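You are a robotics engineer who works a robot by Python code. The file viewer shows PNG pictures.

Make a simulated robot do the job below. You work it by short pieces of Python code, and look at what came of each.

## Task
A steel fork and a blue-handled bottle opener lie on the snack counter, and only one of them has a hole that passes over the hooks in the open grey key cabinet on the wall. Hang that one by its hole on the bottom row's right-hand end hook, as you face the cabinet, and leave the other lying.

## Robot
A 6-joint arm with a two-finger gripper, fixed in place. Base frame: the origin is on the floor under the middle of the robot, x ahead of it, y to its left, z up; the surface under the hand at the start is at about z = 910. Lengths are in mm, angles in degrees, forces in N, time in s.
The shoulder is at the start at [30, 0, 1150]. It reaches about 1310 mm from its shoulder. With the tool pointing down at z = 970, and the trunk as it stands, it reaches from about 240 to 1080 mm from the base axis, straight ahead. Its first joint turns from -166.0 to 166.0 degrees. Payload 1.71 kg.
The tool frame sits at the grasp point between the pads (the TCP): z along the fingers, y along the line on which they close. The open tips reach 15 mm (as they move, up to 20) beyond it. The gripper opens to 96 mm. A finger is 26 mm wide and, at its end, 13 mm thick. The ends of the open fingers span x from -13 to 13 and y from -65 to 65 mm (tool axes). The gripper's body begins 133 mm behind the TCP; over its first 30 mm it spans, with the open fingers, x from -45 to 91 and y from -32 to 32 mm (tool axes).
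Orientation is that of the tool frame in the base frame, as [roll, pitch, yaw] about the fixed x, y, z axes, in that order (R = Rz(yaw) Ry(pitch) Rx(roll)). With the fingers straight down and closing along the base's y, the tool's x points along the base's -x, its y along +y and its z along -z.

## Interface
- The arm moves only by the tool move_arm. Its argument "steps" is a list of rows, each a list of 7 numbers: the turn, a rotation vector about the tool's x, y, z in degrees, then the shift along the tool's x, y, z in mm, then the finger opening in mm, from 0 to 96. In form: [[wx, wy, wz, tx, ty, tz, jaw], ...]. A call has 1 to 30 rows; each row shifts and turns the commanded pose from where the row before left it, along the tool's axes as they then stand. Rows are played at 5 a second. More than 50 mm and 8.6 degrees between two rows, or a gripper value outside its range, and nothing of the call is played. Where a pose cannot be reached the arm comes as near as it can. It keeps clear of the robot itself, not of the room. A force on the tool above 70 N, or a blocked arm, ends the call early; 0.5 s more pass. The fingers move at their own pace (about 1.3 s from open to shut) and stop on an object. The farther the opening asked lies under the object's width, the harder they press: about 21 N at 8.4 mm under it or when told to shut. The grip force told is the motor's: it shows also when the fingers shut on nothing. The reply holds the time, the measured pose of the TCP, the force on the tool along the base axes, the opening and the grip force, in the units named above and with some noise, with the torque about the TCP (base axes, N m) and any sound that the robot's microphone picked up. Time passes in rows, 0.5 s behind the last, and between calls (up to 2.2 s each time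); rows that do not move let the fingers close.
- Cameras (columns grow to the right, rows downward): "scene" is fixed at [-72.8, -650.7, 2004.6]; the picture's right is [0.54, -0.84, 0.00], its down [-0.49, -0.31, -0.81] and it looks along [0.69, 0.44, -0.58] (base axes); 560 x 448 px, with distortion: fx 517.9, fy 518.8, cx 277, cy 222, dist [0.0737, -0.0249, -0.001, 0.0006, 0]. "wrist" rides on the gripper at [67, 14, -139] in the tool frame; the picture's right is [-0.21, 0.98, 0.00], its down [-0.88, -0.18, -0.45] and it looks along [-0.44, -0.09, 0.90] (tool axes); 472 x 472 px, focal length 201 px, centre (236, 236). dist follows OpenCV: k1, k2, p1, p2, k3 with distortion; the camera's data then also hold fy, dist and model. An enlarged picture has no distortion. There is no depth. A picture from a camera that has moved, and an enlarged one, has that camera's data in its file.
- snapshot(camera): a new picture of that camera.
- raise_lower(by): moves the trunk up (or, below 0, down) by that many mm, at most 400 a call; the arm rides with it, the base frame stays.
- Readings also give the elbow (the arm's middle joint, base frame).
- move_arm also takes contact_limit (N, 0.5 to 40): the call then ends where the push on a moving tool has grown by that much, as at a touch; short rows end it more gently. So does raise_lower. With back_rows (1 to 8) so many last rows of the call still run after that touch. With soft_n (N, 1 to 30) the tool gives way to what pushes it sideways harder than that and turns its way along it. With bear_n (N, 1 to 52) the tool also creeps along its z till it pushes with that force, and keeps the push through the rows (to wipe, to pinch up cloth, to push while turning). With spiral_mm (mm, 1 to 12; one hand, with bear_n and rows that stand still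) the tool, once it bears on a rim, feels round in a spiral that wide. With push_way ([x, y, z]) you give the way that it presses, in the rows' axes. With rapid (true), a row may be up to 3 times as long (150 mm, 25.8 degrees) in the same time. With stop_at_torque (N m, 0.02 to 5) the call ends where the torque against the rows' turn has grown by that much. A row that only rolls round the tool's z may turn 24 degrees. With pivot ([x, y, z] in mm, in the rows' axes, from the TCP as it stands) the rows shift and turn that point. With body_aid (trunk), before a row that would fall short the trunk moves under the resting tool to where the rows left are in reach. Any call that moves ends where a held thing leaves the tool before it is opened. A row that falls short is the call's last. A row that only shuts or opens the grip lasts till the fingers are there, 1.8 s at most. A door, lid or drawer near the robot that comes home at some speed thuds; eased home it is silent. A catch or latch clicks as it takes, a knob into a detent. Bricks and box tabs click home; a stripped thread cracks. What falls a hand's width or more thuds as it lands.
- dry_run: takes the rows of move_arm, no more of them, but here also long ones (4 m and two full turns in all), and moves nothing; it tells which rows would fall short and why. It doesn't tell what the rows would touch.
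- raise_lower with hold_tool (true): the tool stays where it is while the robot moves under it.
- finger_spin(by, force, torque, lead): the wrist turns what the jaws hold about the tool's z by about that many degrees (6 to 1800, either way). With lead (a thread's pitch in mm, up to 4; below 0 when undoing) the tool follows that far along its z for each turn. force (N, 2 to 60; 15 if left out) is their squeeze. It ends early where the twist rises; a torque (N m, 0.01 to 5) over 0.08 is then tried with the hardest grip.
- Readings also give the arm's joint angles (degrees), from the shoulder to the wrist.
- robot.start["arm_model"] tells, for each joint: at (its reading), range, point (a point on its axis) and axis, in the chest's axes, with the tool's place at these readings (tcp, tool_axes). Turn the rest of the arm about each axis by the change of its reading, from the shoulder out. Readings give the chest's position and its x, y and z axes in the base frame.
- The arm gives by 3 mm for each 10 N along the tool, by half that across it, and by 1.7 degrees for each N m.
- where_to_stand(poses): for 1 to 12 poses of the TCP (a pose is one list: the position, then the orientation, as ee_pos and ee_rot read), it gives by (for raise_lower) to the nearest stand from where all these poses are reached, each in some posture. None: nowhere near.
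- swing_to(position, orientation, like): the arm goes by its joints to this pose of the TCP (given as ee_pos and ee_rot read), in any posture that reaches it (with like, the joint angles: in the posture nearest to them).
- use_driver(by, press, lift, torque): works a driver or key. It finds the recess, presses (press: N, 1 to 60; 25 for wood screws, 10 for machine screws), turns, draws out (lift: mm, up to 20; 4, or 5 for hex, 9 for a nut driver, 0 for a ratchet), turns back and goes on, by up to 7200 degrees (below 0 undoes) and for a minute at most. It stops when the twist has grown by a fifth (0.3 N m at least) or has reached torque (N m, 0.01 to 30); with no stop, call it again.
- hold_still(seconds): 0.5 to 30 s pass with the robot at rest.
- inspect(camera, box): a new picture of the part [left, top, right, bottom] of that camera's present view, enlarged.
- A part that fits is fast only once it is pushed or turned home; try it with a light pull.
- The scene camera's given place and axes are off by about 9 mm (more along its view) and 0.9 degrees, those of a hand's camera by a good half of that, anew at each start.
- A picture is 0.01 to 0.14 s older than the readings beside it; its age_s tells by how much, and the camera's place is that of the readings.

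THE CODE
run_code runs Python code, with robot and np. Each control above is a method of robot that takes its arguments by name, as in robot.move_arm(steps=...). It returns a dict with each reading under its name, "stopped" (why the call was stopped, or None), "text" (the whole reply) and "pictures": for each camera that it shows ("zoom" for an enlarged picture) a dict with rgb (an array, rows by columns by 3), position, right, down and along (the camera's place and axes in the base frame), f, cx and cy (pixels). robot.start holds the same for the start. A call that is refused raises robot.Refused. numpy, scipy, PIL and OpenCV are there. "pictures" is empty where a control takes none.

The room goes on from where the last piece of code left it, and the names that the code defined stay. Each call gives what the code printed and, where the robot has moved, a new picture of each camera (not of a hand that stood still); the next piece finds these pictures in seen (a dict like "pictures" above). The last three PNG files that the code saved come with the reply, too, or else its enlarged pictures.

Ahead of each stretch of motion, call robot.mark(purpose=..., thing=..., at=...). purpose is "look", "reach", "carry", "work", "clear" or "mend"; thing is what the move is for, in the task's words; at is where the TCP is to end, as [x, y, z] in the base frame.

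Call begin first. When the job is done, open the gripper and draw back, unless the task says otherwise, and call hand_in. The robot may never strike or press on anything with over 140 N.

Request:
begin()

```text
The code runs in /workdir/runs/start0.
t: 0.0
ee_pos: [231.2, -292.1, 1729.1]
ee_rot: [-179.8, -0.1, 180.0]
ft_force: [1.2, 0.5, -0.4]
ft_torque: [-0.05, 0.0, 0.01]
grip_width: 95.8
gripper_force: 0.1
joint angles: [59.8, -8.4, 0.0, 42.4, 0.6, 89.4, -59.8]
elbow: [-5.7, 64.3, 1644.6]
trunk travel left (down, up): [-317.0, 73.0]
chest position: [17.5, -0.3, 1149.8]
chest axes: [[0.9999, 0.0004, -0.0155], [-0.0004, 1.0, 0.0], [0.0155, 0.0, 0.9999]]
at 0 s; pictures: scene, wrist
```

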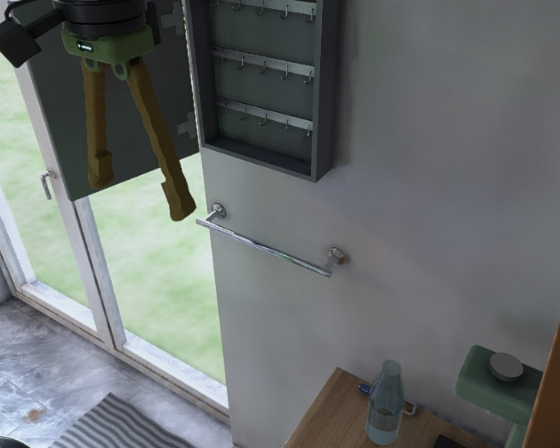

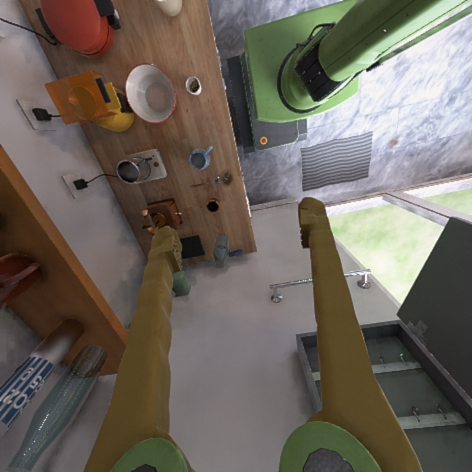

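```python
from PIL import Image
import cv2
s=robot.start
print({k:v for k,v in s.items() if k not in('pictures','text')})
for c,p in s['pictures'].items():
    print(c,{k:v for k,v in p.items() if k!='rgb'})
z1=robot.inspect(camera='wrist',box=[170,160,270,280])
z2=robot.inspect(camera='scene',box=[190,0,350,190])
z3=robot.inspect(camera='scene',box=[320,340,450,448])
print(z1['text']); print({k:v for k,v in z1['pictures']['zoom'].items() if k!='rgb'})
```

```text
{'stopped': None, 't': 0.0, 'ee_pos': [231.2, -292.1, 1729.1], 'ee_rot': [-179.8, -0.1, 180.0], 'ft_force': [1.2, 0.5, -0.4], 'ft_torque': [-0.05, 0.0, 0.01], 'grip_width': 95.8, 'gripper_force': 0.1, 'joint angles': [59.8, -8.4, 0.0, 42.4, 0.6, 89.4, -59.8], 'elbow': [-5.7, 64.3, 1644.6], 'trunk travel left (down, up)': [-317.0, 73.0], 'chest position': [17.5, -0.3, 1149.8], 'chest axes': [[0.9999, 0.0004, -0.0155], [-0.0004, 1.0, 0.0], [0.0155, 0.0, 0.9999]], 'arm_model': {'at': [59.76, -8.35, 0.0, 42.45, 0.62, 89.44, -59.77], 'range': [[-164.0, 164.0], [-52.0, 84.0], [0.0, 0.0], [28.0, 167.0], [-164.0, 164.0], [-115.0, 115.0], [-172.0, 172.0]], 'point': [[14.9, 0.0, -177.4], [12.2, 0.0, 0.6], [-1.1, 18.8, 148.6], [-32.0, 62.6, 493.9], [119.3, -206.1, 836.3], [169.7, -292.5, 837.1], [171.6, -292.6, 772.1]], 'axis': [[0.0155, 0.0, -0.9999], [0.0, 0.0, 0.0], [0.0, 0.0, 0.0], [0.0, 0.0, 0.0], [0.5035, -0.864, 0.0078], [0.8636, 0.5036, 0.0243], [0.0299, -0.003, -0.9996]], 'slides': [False, False, False, False, False, False, False], 'tcp': [177.2, -293.2, 585.2], 'tool_axes': [[-0.9996, -0.0002, -0.0299], [-0.0001, 1.0, -0.003], [0.0299, -0.003, -0.9996]]}}
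scene {'position': array([ -72.8, -650.7, 2004.6]), 'right': array([ 0.5396, -0.8419,  0.    ]), 'down': array([-0.4892, -0.3135, -0.8139]), 'along': array([ 0.6852,  0.4392, -0.581 ]), 'f': 517.9, 'cx': 277.0, 'cy': 222.0, 'fy': 518.8, 'dist': array([ 0.0737, -0.0249, -0.001 ,  0.0006,  0.    ]), 'model': 'radial', 'age_s': 0.116}
wrist {'position': array([ 164.3, -277.6, 1866.8]), 'right': array([ 0.2041,  0.979 , -0.0039]), 'down': array([ 0.878 , -0.1813,  0.443 ]), 'along': array([ 0.4331, -0.0938, -0.8965]), 'f': 201.2, 'cx': 236.0, 'cy': 236.0, 'age_s': 0.104}
3.93 times; it has an f, cx and cy of its own
{'position': array([ 164.3, -277.6, 1866.8]), 'right': array([ 0.2041,  0.979 , -0.0039]), 'down': array([ 0.878 , -0.1813,  0.443 ]), 'along': array([ 0.4331, -0.0938, -0.8965]), 'f': 791.3, 'cx': 298.9, 'cy': 298.9, 'age_s': 0.104}
at 0 s; pictures: 002_zoom.png, 003_zoom.png, 004_zoom.png
```

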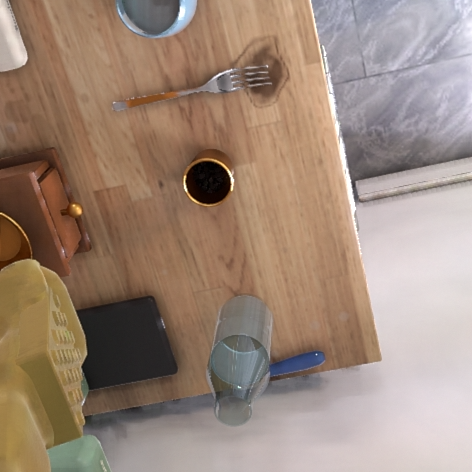

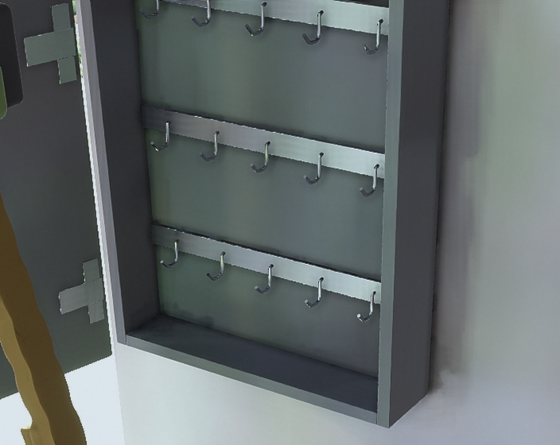

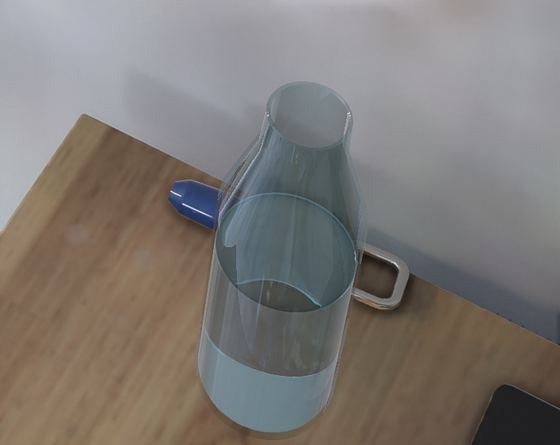

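```python
def ray(p,u,v):
    if 'dist' in p and p.get('dist') is not None:
        K=np.array([[p['f'],0,p['cx']],[0,p.get('fy',p['f']),p['cy']],[0,0,1.]])
        x,y=cv2.undistortPoints(np.array([[[u,v]]],float),K,np.array(p['dist']))[0,0]
    else:
        x=(u-p['cx'])/p['f'];y=(v-p['cy'])/p.get('fy',p['f'])
    d=np.array(p['along'])+x*np.array(p['right'])+y*np.array(p['down'])
    return np.array(p['position'],float),d/np.linalg.norm(d)
def onp(p,u,v,ax,val):
    o,d=ray(p,u,v);return o+d*(val-o[ax])/d[ax]
def tri(*obs):
    A=np.zeros((3,3));b=np.zeros(3);rs=[ray(*o) for o in obs]
    for o,d in rs:
        M=np.eye(3)-np.outer(d,d);A+=M;b+=M@o
    X=np.linalg.solve(A,b)
    return X.round(1),[round(float(np.linalg.norm(np.cross(X-o,d))),1) for o,d in rs]
def proj(p,X):
    d=np.array(X,float)-p['position'];z=d@p['along']
    return np.array([p['cx']+p['f']*(d@p['right'])/z,p['cy']+p.get('fy',p['f'])*(d@p['down'])/z])
def zoom(cam,box,name=None,sc=2):
    p=robot.inspect(camera=cam,box=box)['pictures']['zoom']
    p=dict(p)
    if sc!=1:
        im=Image.fromarray(p['rgb']);im=im.resize((im.width*sc,im.height*sc),Image.BICUBIC)
        p['rgb']=np.array(im);p['f']*=sc;p['cx']=p['cx']*sc;p['cy']=p['cy']*sc
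        if 'fy' in p:p['fy']*=sc
    if name: Image.fromarray(p['rgb']).save(name)
    return p
Z1,Z2,Z3=[z['pictures']['zoom'] for z in(z1,z2,z3)]
for Z in (Z2,Z3):print({k:v for k,v in Z.items() if k!='rgb'})
A=zoom('wrist',[285,310,435,460],'a.png')
B=zoom('scene',[280,105,335,149],'b.png')
C=zoom('wrist',[200,225,260,285],'c.png')
print(tri((Z1,381,361),(Z3,83,114)))
print(onp(Z1,381,361,2,910),onp(Z3,83,114,2,910))
```

```text
{'position': array([ -72.8, -650.7, 2004.6]), 'right': array([ 0.5396, -0.8419,  0.    ]), 'down': array([-0.4892, -0.3135, -0.8139]), 'along': array([ 0.6852,  0.4392, -0.581 ]), 'f': 1235.2, 'cx': 296.6, 'cy': 521.3, 'age_s': 0.116}
{'position': array([ -72.8, -650.7, 2004.6]), 'right': array([ 0.5396, -0.8419,  0.    ]), 'down': array([-0.4892, -0.3135, -0.8139]), 'along': array([ 0.6852,  0.4392, -0.581 ]), 'f': 2170.2, 'cx': -167.4, 'cy': -488.7, 'age_s': 0.116}
(array([ 782.4, -288.3,  863.3]), [8.4, 8.4])
[ 744.92439598 -284.76224491  910.        ] [ 756.72983935 -304.84156665  910.        ]
at 0 s; pictures: a.png, b.png, c.png
```

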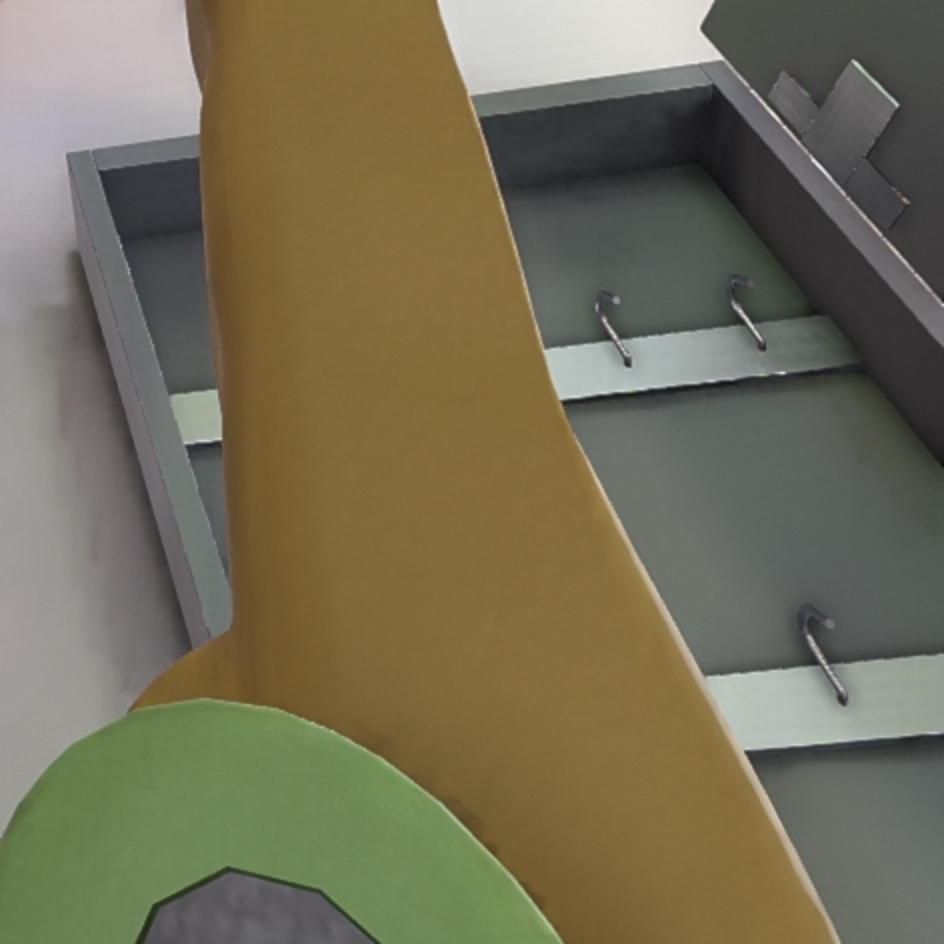

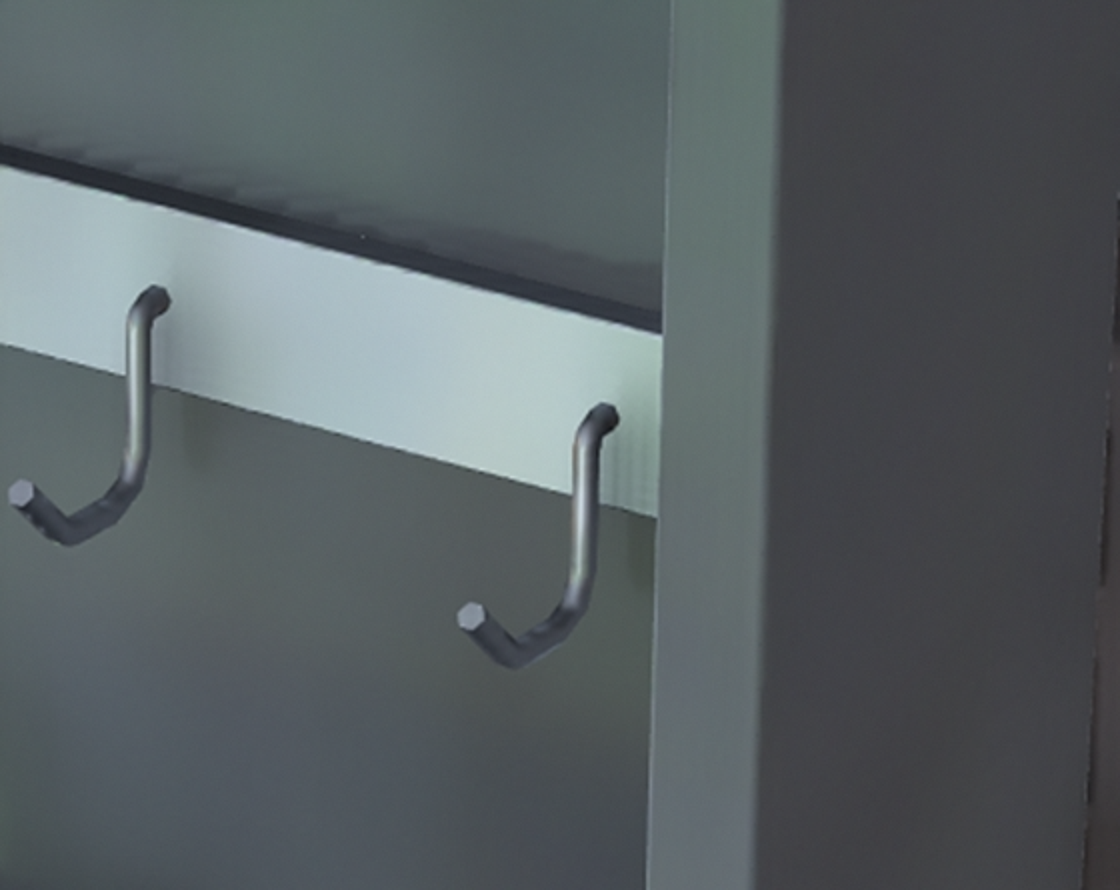

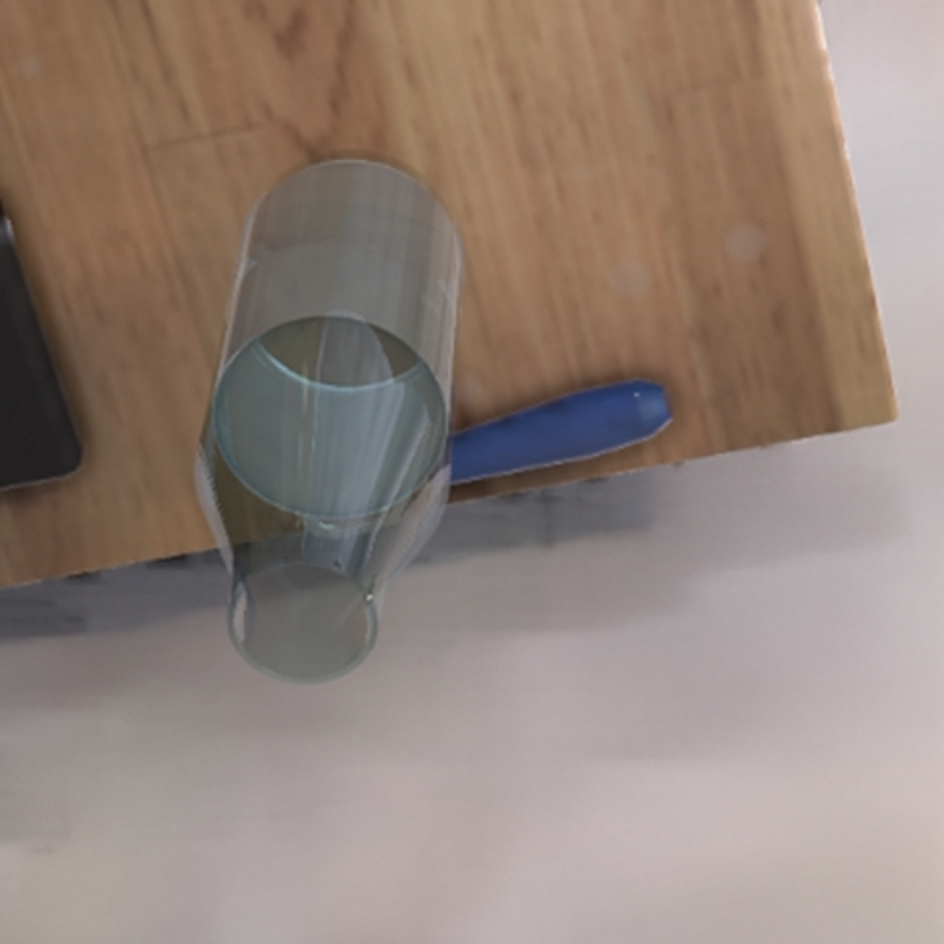

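```python
np.set_printoptions(precision=3,suppress=True)
print(Z2['rgb'].shape,B['rgb'].shape)
pairs={'cabBR':((A,68,153),(Z2,389,427)),'cabBL':((A,722,62),(Z2,118,342)),
'h1root':((A,763,347),(Z2,177,241)),'h2root':((A,628,363),(Z2,224,252)),
'h1tip':((A,749,284),(Z2,161,263)),'h2tip':((A,616,299),(Z2,208,276)),
'corner':((C,898,419),(Z3,83,114)),'mouth':((C,303,622),(Z3,309,116)),'hend':((C,670,405),(Z3,171,192)),
'water':((C,331,417),(Z3,287,253))}
for k,v in pairs.items():print(k,tri(*v))
D=zoom('wrist',[262,240,382,330],'a.png')
E=zoom('scene',[185,170,360,310],'b.png')
F=zoom('wrist',[185,160,235,210],'c.png')
```

```text
(445, 560, 3) (890, 1120, 3)
cabBR (array([ 768.6, -207.3, 1426.6]), [4.8, 4.8])
cabBL (array([ 794.2,  128.6, 1406.6]), [5.3, 5.3])
h1root (array([ 848.9,   83.6, 1510.1]), [3.1, 3.1])
h2root (array([ 841.9,   20.8, 1514.7]), [3.8, 3.8])
h1tip (array([ 815.8,   79.1, 1500.3]), [2.7, 2.7])
h2tip (array([ 813.9,   20.3, 1501.2]), [2.9, 2.9])
corner (array([ 784. , -287.2,  860.4]), [9.0, 9.0])
mouth (array([ 664.6, -463.7, 1104.5]), [5.0, 5.0])
hend (array([ 749.4, -366.4,  877. ]), [7.1, 7.1])
water (array([ 666.5, -464.7,  987.7]), [6.5, 6.5])
at 0 s; pictures: a.png, b.png, c.png
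```

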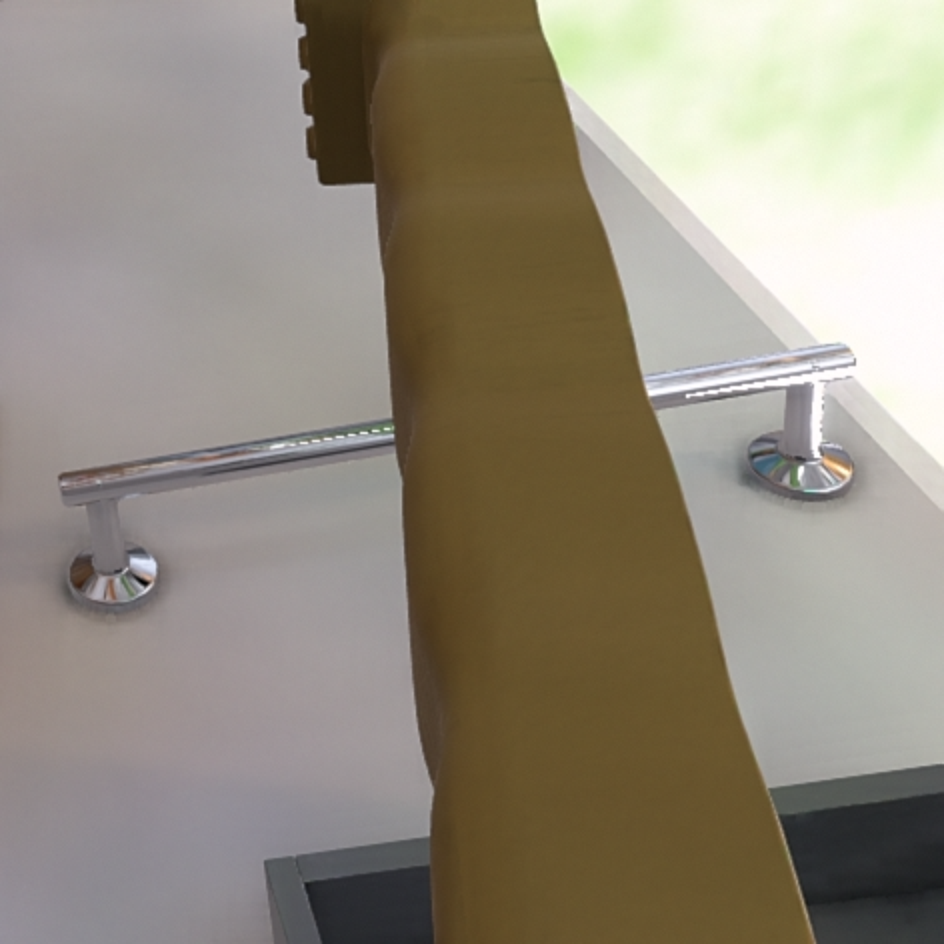

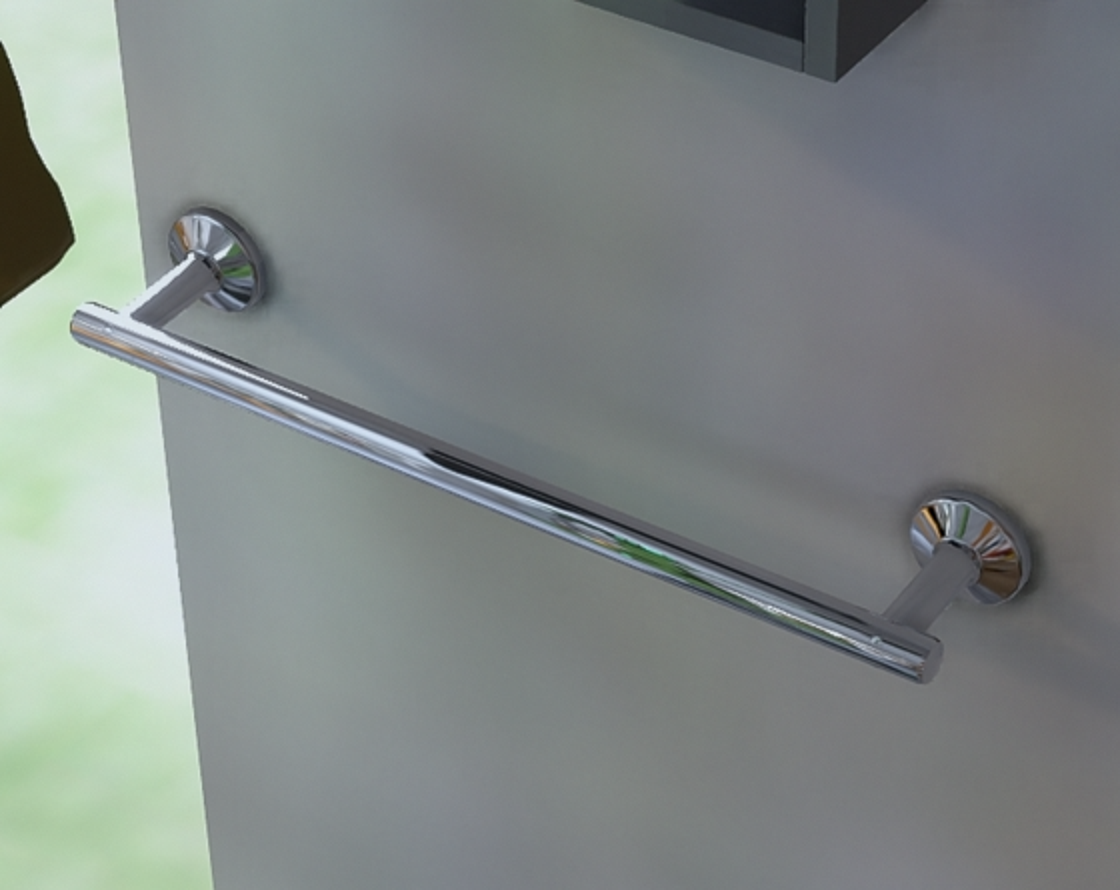

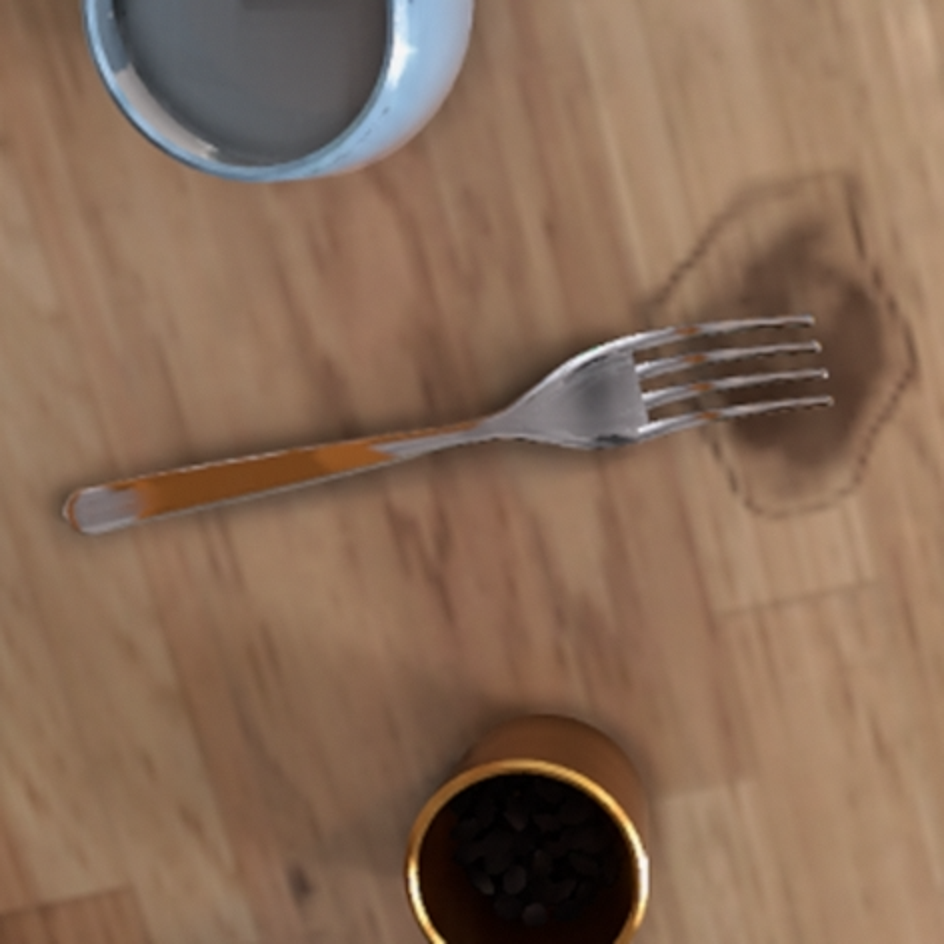

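```python
G=zoom('scene',[192,88,284,162],'a.png')
H=zoom('scene',[255,110,347,184],'b.png')
I=zoom('scene',[70,130,210,230],'c.png')
```

```text
at 0 s; pictures: a.png, b.png, c.png
```

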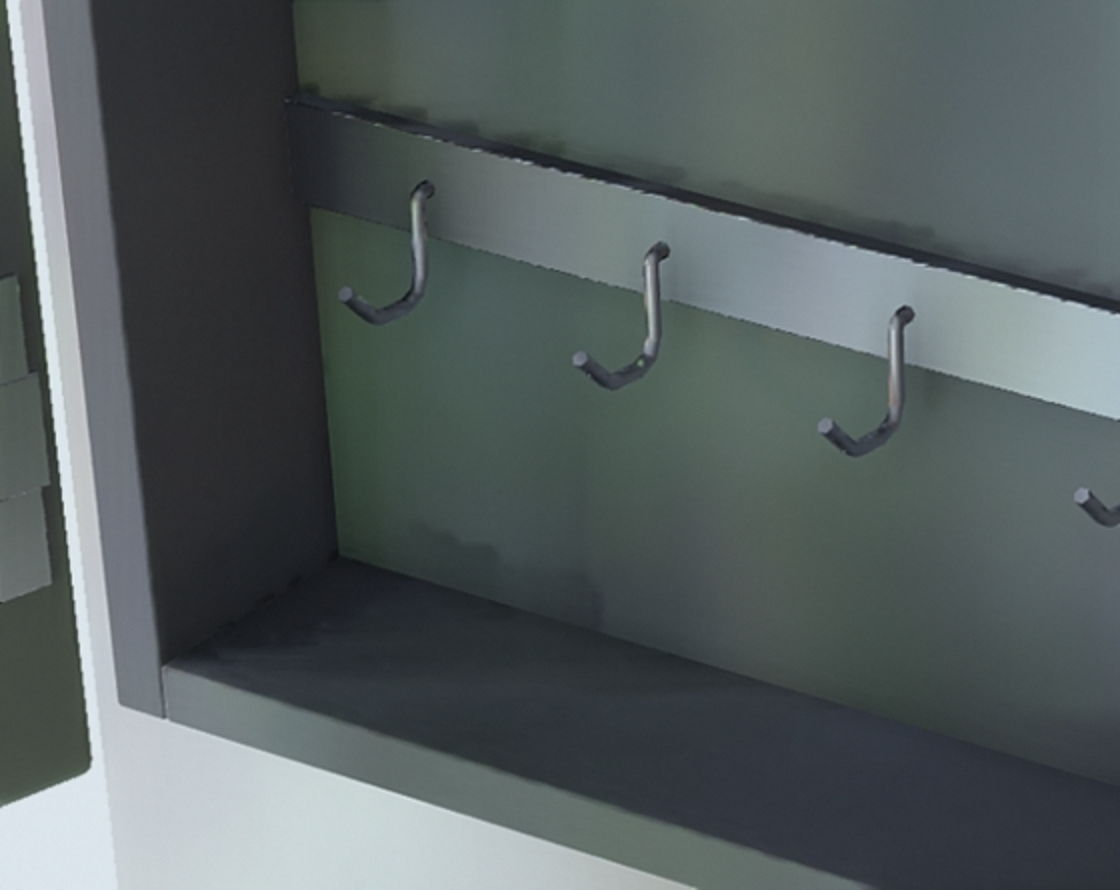

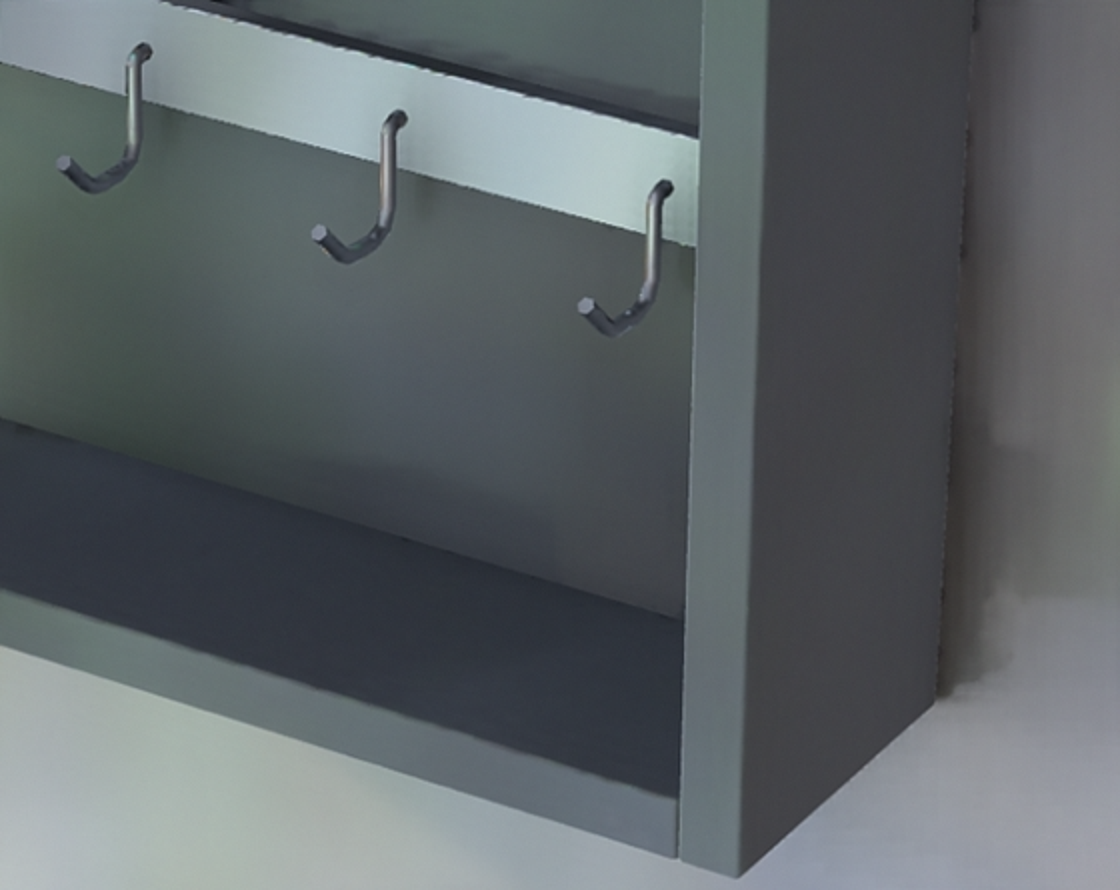

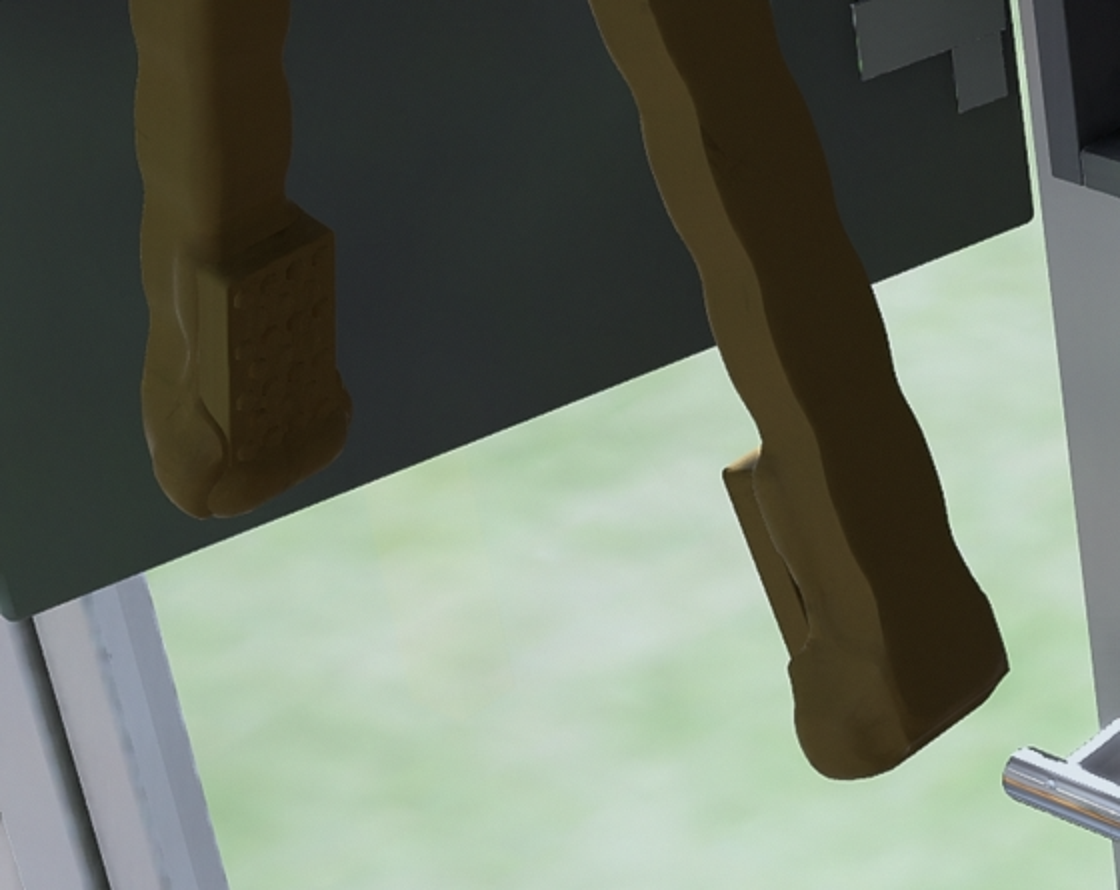

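```python
from scipy.optimize import least_squares
from scipy.spatial.transform import Rotation as Rot, Slerp
def isscene(p): return abs(p['position'][2]-2004.6)<0.2 and abs(p['position'][0]+72.8)<0.2
def corr(p,P):
    k='s' if isscene(p) else 'w'
    R=np.array([p['right'],p['down'],p['along']]).T
    q=dict(p);q['position']=p['position']+R@P[k+'t']
    R2=R@Rot.from_rotvec(np.radians(P[k+'r'])).as_matrix()
    q['right'],q['down'],q['along']=R2.T
    return q
def cab(P,x,y,z):
    return P['O']+Rot.from_euler('z',P['yaw'][0],degrees=True).apply([x,y,z])
def g(P,k):return P[k][0]
def root(i,row=0):return lambda P:cab(P,g(P,'Dr'),g(P,'y5')+(5-i)*g(P,'pitch'),g(P,'zr')+row*g(P,'row'))
def tip(i,row=0):return lambda P:cab(P,g(P,'Dt'),g(P,'y5')+(5-i)*g(P,'pitch'),g(P,'zt')+row*g(P,'row'))
def pt(k):return lambda P:P[k]
P0=dict(st=[0,0,0],sr=[0,0,0],wt=[0,0,0],wr=[0,0,0],O=[750,-200,1440],yaw=[0],W=[320],t=[12],Di=[70],D=[80],Dr=[65],Dt=[40],y5=[45],pitch=[58],zr=[100],zt=[85],row=[110],
 corner=[750,-290,910],mouth=[640,-460,1130],hend=[720,-366,920],water=[640,-460,1020],railR=[760,-250,1200],railL=[760,150,1200])
OBS=[(A,68,153,lambda P:cab(P,0,0,0),2),(H,740,878,lambda P:cab(P,0,0,0),2),
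(A,722,62,lambda P:cab(P,0,g(P,'W'),0),2),(G,119,704,lambda P:cab(P,0,g(P,'W'),0),2),
(A,712,85,lambda P:cab(P,0,g(P,'W')-g(P,'t'),g(P,'t')),2),(G,163,665,lambda P:cab(P,0,g(P,'W')-g(P,'t'),g(P,'t')),2),
(A,98,172,lambda P:cab(P,0,g(P,'t'),g(P,'t')),2),(H,678,798,lambda P:cab(P,0,g(P,'t'),g(P,'t')),2),
(A,699,165,lambda P:cab(P,g(P,'Di'),g(P,'W')-g(P,'t'),g(P,'t')),3),(G,339,555,lambda P:cab(P,g(P,'Di'),g(P,'W')-g(P,'t'),g(P,'t')),3),
(H,936,700,lambda P:cab(P,g(P,'D'),0,0),3),
(A,763,347,root(1),2),(A,628,363,root(2),2),(A,749,284,tip(1),2),(A,616,299,tip(2),2),(A,843,700,root(2,1),2),(A,829,624,tip(2,1),2),
(G,427,188,root(1),2),(G,661,250,root(2),2),(G,906,314,root(3),2),(H,399,118,root(4),2),(H,666,188,root(5),2),
(G,345,294,tip(1),2),(G,580,359,tip(2),2),(G,825,426,tip(3),2),(H,319,233,tip(4),2),(H,586,305,tip(5),2),
(Z2,218,132,root(2,1),1.5),(Z2,269,143,root(3,1),1.5),(Z2,322,154,root(4,1),1.5),(Z2,378,165,root(5,1),1.5),(Z2,322,13,root(4,2),1.5),(Z2,381,22,root(5,2),1.5),
(C,898,419,pt('corner'),3),(Z3,83,114,pt('corner'),1.5),(C,303,622,pt('mouth'),3),(Z3,309,116,pt('mouth'),1.5),
(C,670,405,pt('hend'),6),(Z3,171,192,pt('hend'),4),(C,331,417,pt('water'),4),(Z3,287,253,pt('water'),2),
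(D,62,489,pt('railR'),3),(E,933,662,pt('railR'),3),(D,852,360,pt('railL'),4),(E,80,322,pt('railL'),4),
(I,563,575,lambda P:np.array([231.2,-292.1,1729.1-8]),40)]
def priors(P):
    return list(P['st']/np.array([5,5,9]))+list(P['sr']/0.55)+list(P['wt']/np.array([3,3,5]))+list(P['wr']/0.33)+[(P['corner'][2]-910)/5]+list((P['mouth']-P['water'])[:2]/2)+[(P['railR'][2]-P['railL'][2])/1]
EXTRA=[]
def solve(P0,OBS,show=True):
    keys=list(P0);sz=[len(P0[k]) for k in keys];ix=np.cumsum([0]+sz)
    un=lambda x:{k:x[ix[i]:ix[i+1]] for i,k in enumerate(keys)}
    def res(x):
        P=un(x);r=[];cc={}
        for p,u,v,f,sg in OBS:
            if id(p) not in cc:cc[id(p)]=corr(p,P)
            r+=list((proj(cc[id(p)],f(P))-[u,v])/sg)
        return np.array(r+priors(P)+[e(P) for e in EXTRA])
    S=least_squares(res,np.concatenate([np.array(P0[k],float) for k in keys]))
    sd=un(np.sqrt(np.diag(np.linalg.pinv(S.jac.T@S.jac))));P=un(S.x)
    if show:
        for k in keys:print(k,P[k].round(2),'+-',sd[k].round(2))
        print('cost',S.cost,np.abs(S.fun[:2*len(OBS)]).reshape(-1,2).max(1).round(1))
    return P
P=solve(P0,OBS)
print(tip(5)(P),root(5)(P))
for uv in [(171,192),(409,270),(398,308),(365,243),(352,298),(505,385)]:print(uv,onp(corr(Z3,P),*uv,2,915))
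for uv in [(670,405),(640,380),(650,437),(452,436),(452,484),(350,158)]:print(uv,onp(corr(C,P),*uv,2,917))
```

```text
st [ 2.69 -3.77  6.55] +- [3.57 3.09 5.33]
sr [-0.22 -0.82  0.17] +- [0.2  0.24 0.2 ]
wt [-0.87 -0.02 -0.13] +- [2.78 2.57 3.71]
wr [-0.1  -0.16  0.31] +- [0.21 0.22 0.26]
O [ 727.99 -216.47 1452.41] +- [5.71 4.05 4.02]
yaw [0.27] +- [0.35]
W [298.62] +- [2.58]
t [11.84] +- [0.27]
Di [53.28] +- [0.95]
D [70.21] +- [1.1]
Dr [48.4] +- [2.33]
Dt [23.02] +- [2.21]
y5 [45.09] +- [1.36]
pitch [52.48] +- [0.48]
zr [95.29] +- [1.45]
zt [84.26] +- [1.41]
row [110.05] +- [1.02]
corner [ 747.13 -288.76  909.07] +- [6.36 4.72 4.86]
mouth [ 638.11 -457.86 1136.53] +- [5.66 4.16 5.09]
hend [ 715.73 -364.23  922.8 ] +- [ 8.57  4.81 10.4 ]
water [ 638.63 -458.46 1025.85] +- [5.84 4.29 6.01]
railR [ 732.76 -261.66 1224.76] +- [6.77 4.44 5.71]
railL [ 731.1   130.11 1224.69] +- [7.4  6.5  5.76]
cost 8.605060265158478 [0.6 0.7 0.7 0.6 0.7 0.6 0.2 0.6 0.4 0.1 0.  0.7 0.4 0.9 0.5 0.4 0.6 0.3
 0.1 0.1 0.1 0.6 0.2 0.1 0.3 0.3 0.3 0.2 0.1 0.1 0.5 0.4 0.7 0.4 0.3 0.5
 0.5 0.3 0.2 0.2 0.3 0.6 0.5 0.4 0.3 0.9]
[ 750.804 -171.265 1536.666] [ 776.178 -171.146 1547.697]
(171, 192) [ 720.402 -361.961  915.   ]
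(409, 270) [ 745.969 -500.742  915.   ]
(398, 308) [ 718.944 -504.632  915.   ]
(365, 243) [ 749.408 -472.579  915.   ]
(352, 298) [ 710.934 -480.284  915.   ]
(505, 385) [ 705.108 -571.599  915.   ]
(670, 405) [ 719.947 -364.937  917.   ]
(640, 380) [ 707.954 -373.134  917.   ]
(650, 437) [ 731.203 -374.31   917.   ]
(452, 436) [ 716.438 -441.922  917.   ]
(452, 484) [ 735.625 -446.367  917.   ]
(350, 158) [ 603.887 -450.856  917.   ]
at 0 s; pictures: none, as the robot has not moved
```

```python
from scipy.interpolate import CubicSpline, PchipInterpolator
def RR(e):return Rot.from_euler('xyz',e,degrees=True)
def pose(r):return np.array(r['ee_pos'],float),RR(r['ee_rot'])
def mkrows(ps,Rs,js):
    rows=[]
    for i in range(1,len(ps)):
        w=np.degrees((Rs[i-1].inv()*Rs[i]).as_rotvec());t=Rs[i-1].inv().apply(ps[i]-ps[i-1])
        rows.append([*map(float,w),*map(float,t),float(js[i])])
    return rows
def path(W,n,j0,j1,ease=True,kr=4.0):
    ps=np.array([w[0] for w in W],float);Rs=Rot.concatenate([w[1] for w in W])
    d=[0]+[np.hypot(np.linalg.norm(ps[i+1]-ps[i]),kr*np.degrees((Rs[i].inv()*Rs[i+1]).magnitude())) for i in range(len(W)-1)]
    s=np.cumsum(d);s/=s[-1]
    k=(np.arange(n)+.5)/n
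    v=np.minimum(1,np.minimum(k,1-k)/0.2+0.1) if ease else np.ones(n)
    u=np.clip(np.r_[0,np.cumsum(v)/v.sum()],0,1)
    pp=PchipInterpolator(s,ps)(u);rr=Slerp(s,Rs)(u)
    rows=mkrows(pp,rr,j0+(j1-j0)*u)
    a=np.array(rows);print('max row',np.linalg.norm(a[:,:3],axis=1).max().round(1),np.linalg.norm(a[:,3:6],axis=1).max().round(1))
    return rows,pp,rr
def frame(x,z):
    z=np.array(z,float);z/=np.linalg.norm(z);x=np.array(x,float);x-=z*(x@z);x/=np.linalg.norm(x)
    return Rot.from_matrix(np.array([x,np.cross(z,x),z]).T)
def show(r):print({k:r[k] for k in ('stopped','t','ee_pos','ee_rot','ft_force','ft_torque','grip_width','gripper_force','joint angles') if k in r})
ax=np.array([-13,142,0.]);ax/=np.linalg.norm(ax)
ph=np.radians(5)
Rg=frame(ax,-np.sin(ph)*ax+np.array([0,0,-np.cos(ph)]))
p0,R0=pose(robot.start)
rows,pp,rr=path([(p0,R0),([685,-368,1050],Rg)],24,96,58)
print(robot.dry_run(steps=rows)['text'])
th=np.radians(35);Rh=frame([0,0,-1],[np.cos(th),0,-np.sin(th)])
eu=lambda R:list(map(float,R.as_euler('xyz',degrees=True)))
print(robot.where_to_stand(poses=[[722,-395,928]+eu(Rg),[690,-171,1445]+eu(Rh),[630,-171,1470]+eu(Rh)])['text'])
```

```text
max row 4.2 40.7
every row is in reach
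by: 0.0
at 0 s; pictures: scene, wrist
```

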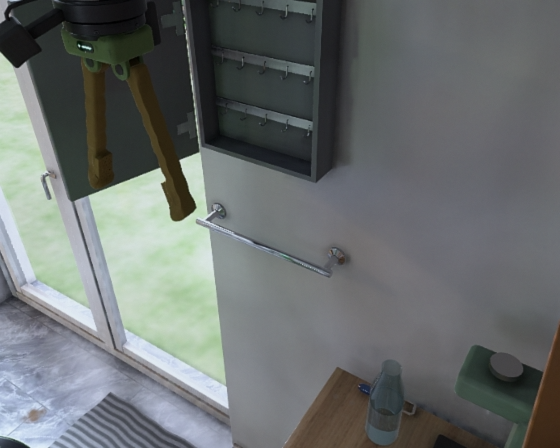

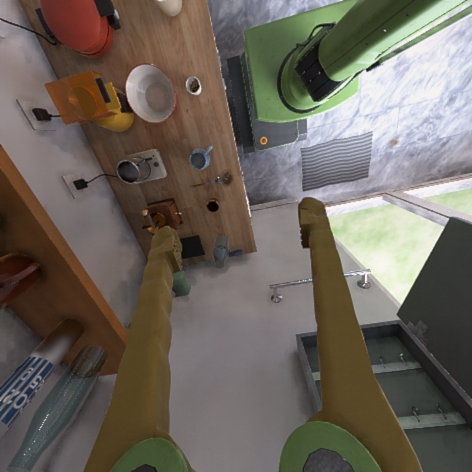

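```python
ph=np.radians(3)
Rg=frame(ax,-np.sin(ph)*ax+np.array([0,0,-np.cos(ph)]))
Rm=Slerp([0,1],Rot.concatenate([R0,Rg]))(0.65)
rows,pp,rr=path([(p0,R0),([540,-357,1425],Rm),([675,-385,1195],Rg)],22,96,58)
t=robot.dry_run(steps=rows)['text'];print(t)
if 'every row' in t:
    robot.mark(purpose='reach',thing='blue-handled bottle opener',at=[722,-395,928])
    r1=robot.move_arm(steps=rows);print(r1['text'])
```

```text
max row 4.8 39.3
every row is in reach
t: 5.5
ee_pos: [672.6, -384.5, 1195.1]
ee_rot: [180.0, 3.2, 95.4]
ft_force: [0.0, -1.4, 0.0]
ft_torque: [0.0, 0.0, 0.03]
grip_width: 59.5
gripper_force: 0.1
joint angles: [30.8, 22.0, 0.0, 109.6, -2.2, 87.3, 53.9]
elbow: [192.0, -94.7, 1611.1]
joints allow a turn about the tool's z of: [110.0, -220.0]
trunk travel left (down, up): [-317.0, 73.0]
chest position: [17.8, -0.4, 1149.8]
chest axes: [[0.9999, 0.0, -0.0158], [0.0, 1.0, 0.0001], [0.0158, -0.0001, 0.9999]]
at 6 s; pictures: scene, wrist
```

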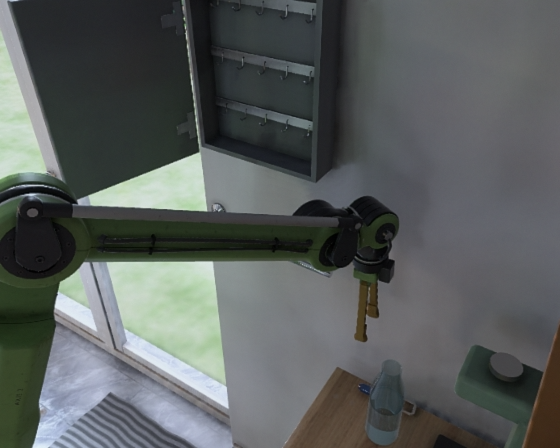

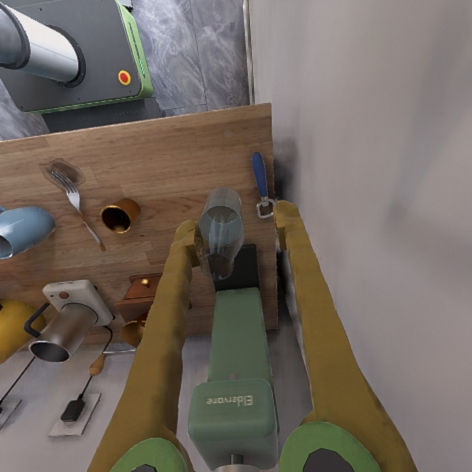

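```python
W1=dict(seen['wrist']);S1=dict(seen['scene'])
J=zoom('wrist',[222,146,302,226],'a.png')
K=zoom('wrist',[140,95,330,285],'b.png')
L=zoom('scene',[250,185,450,345],'c.png')
```

```text
at 6 s; pictures: a.png, b.png, c.png
```

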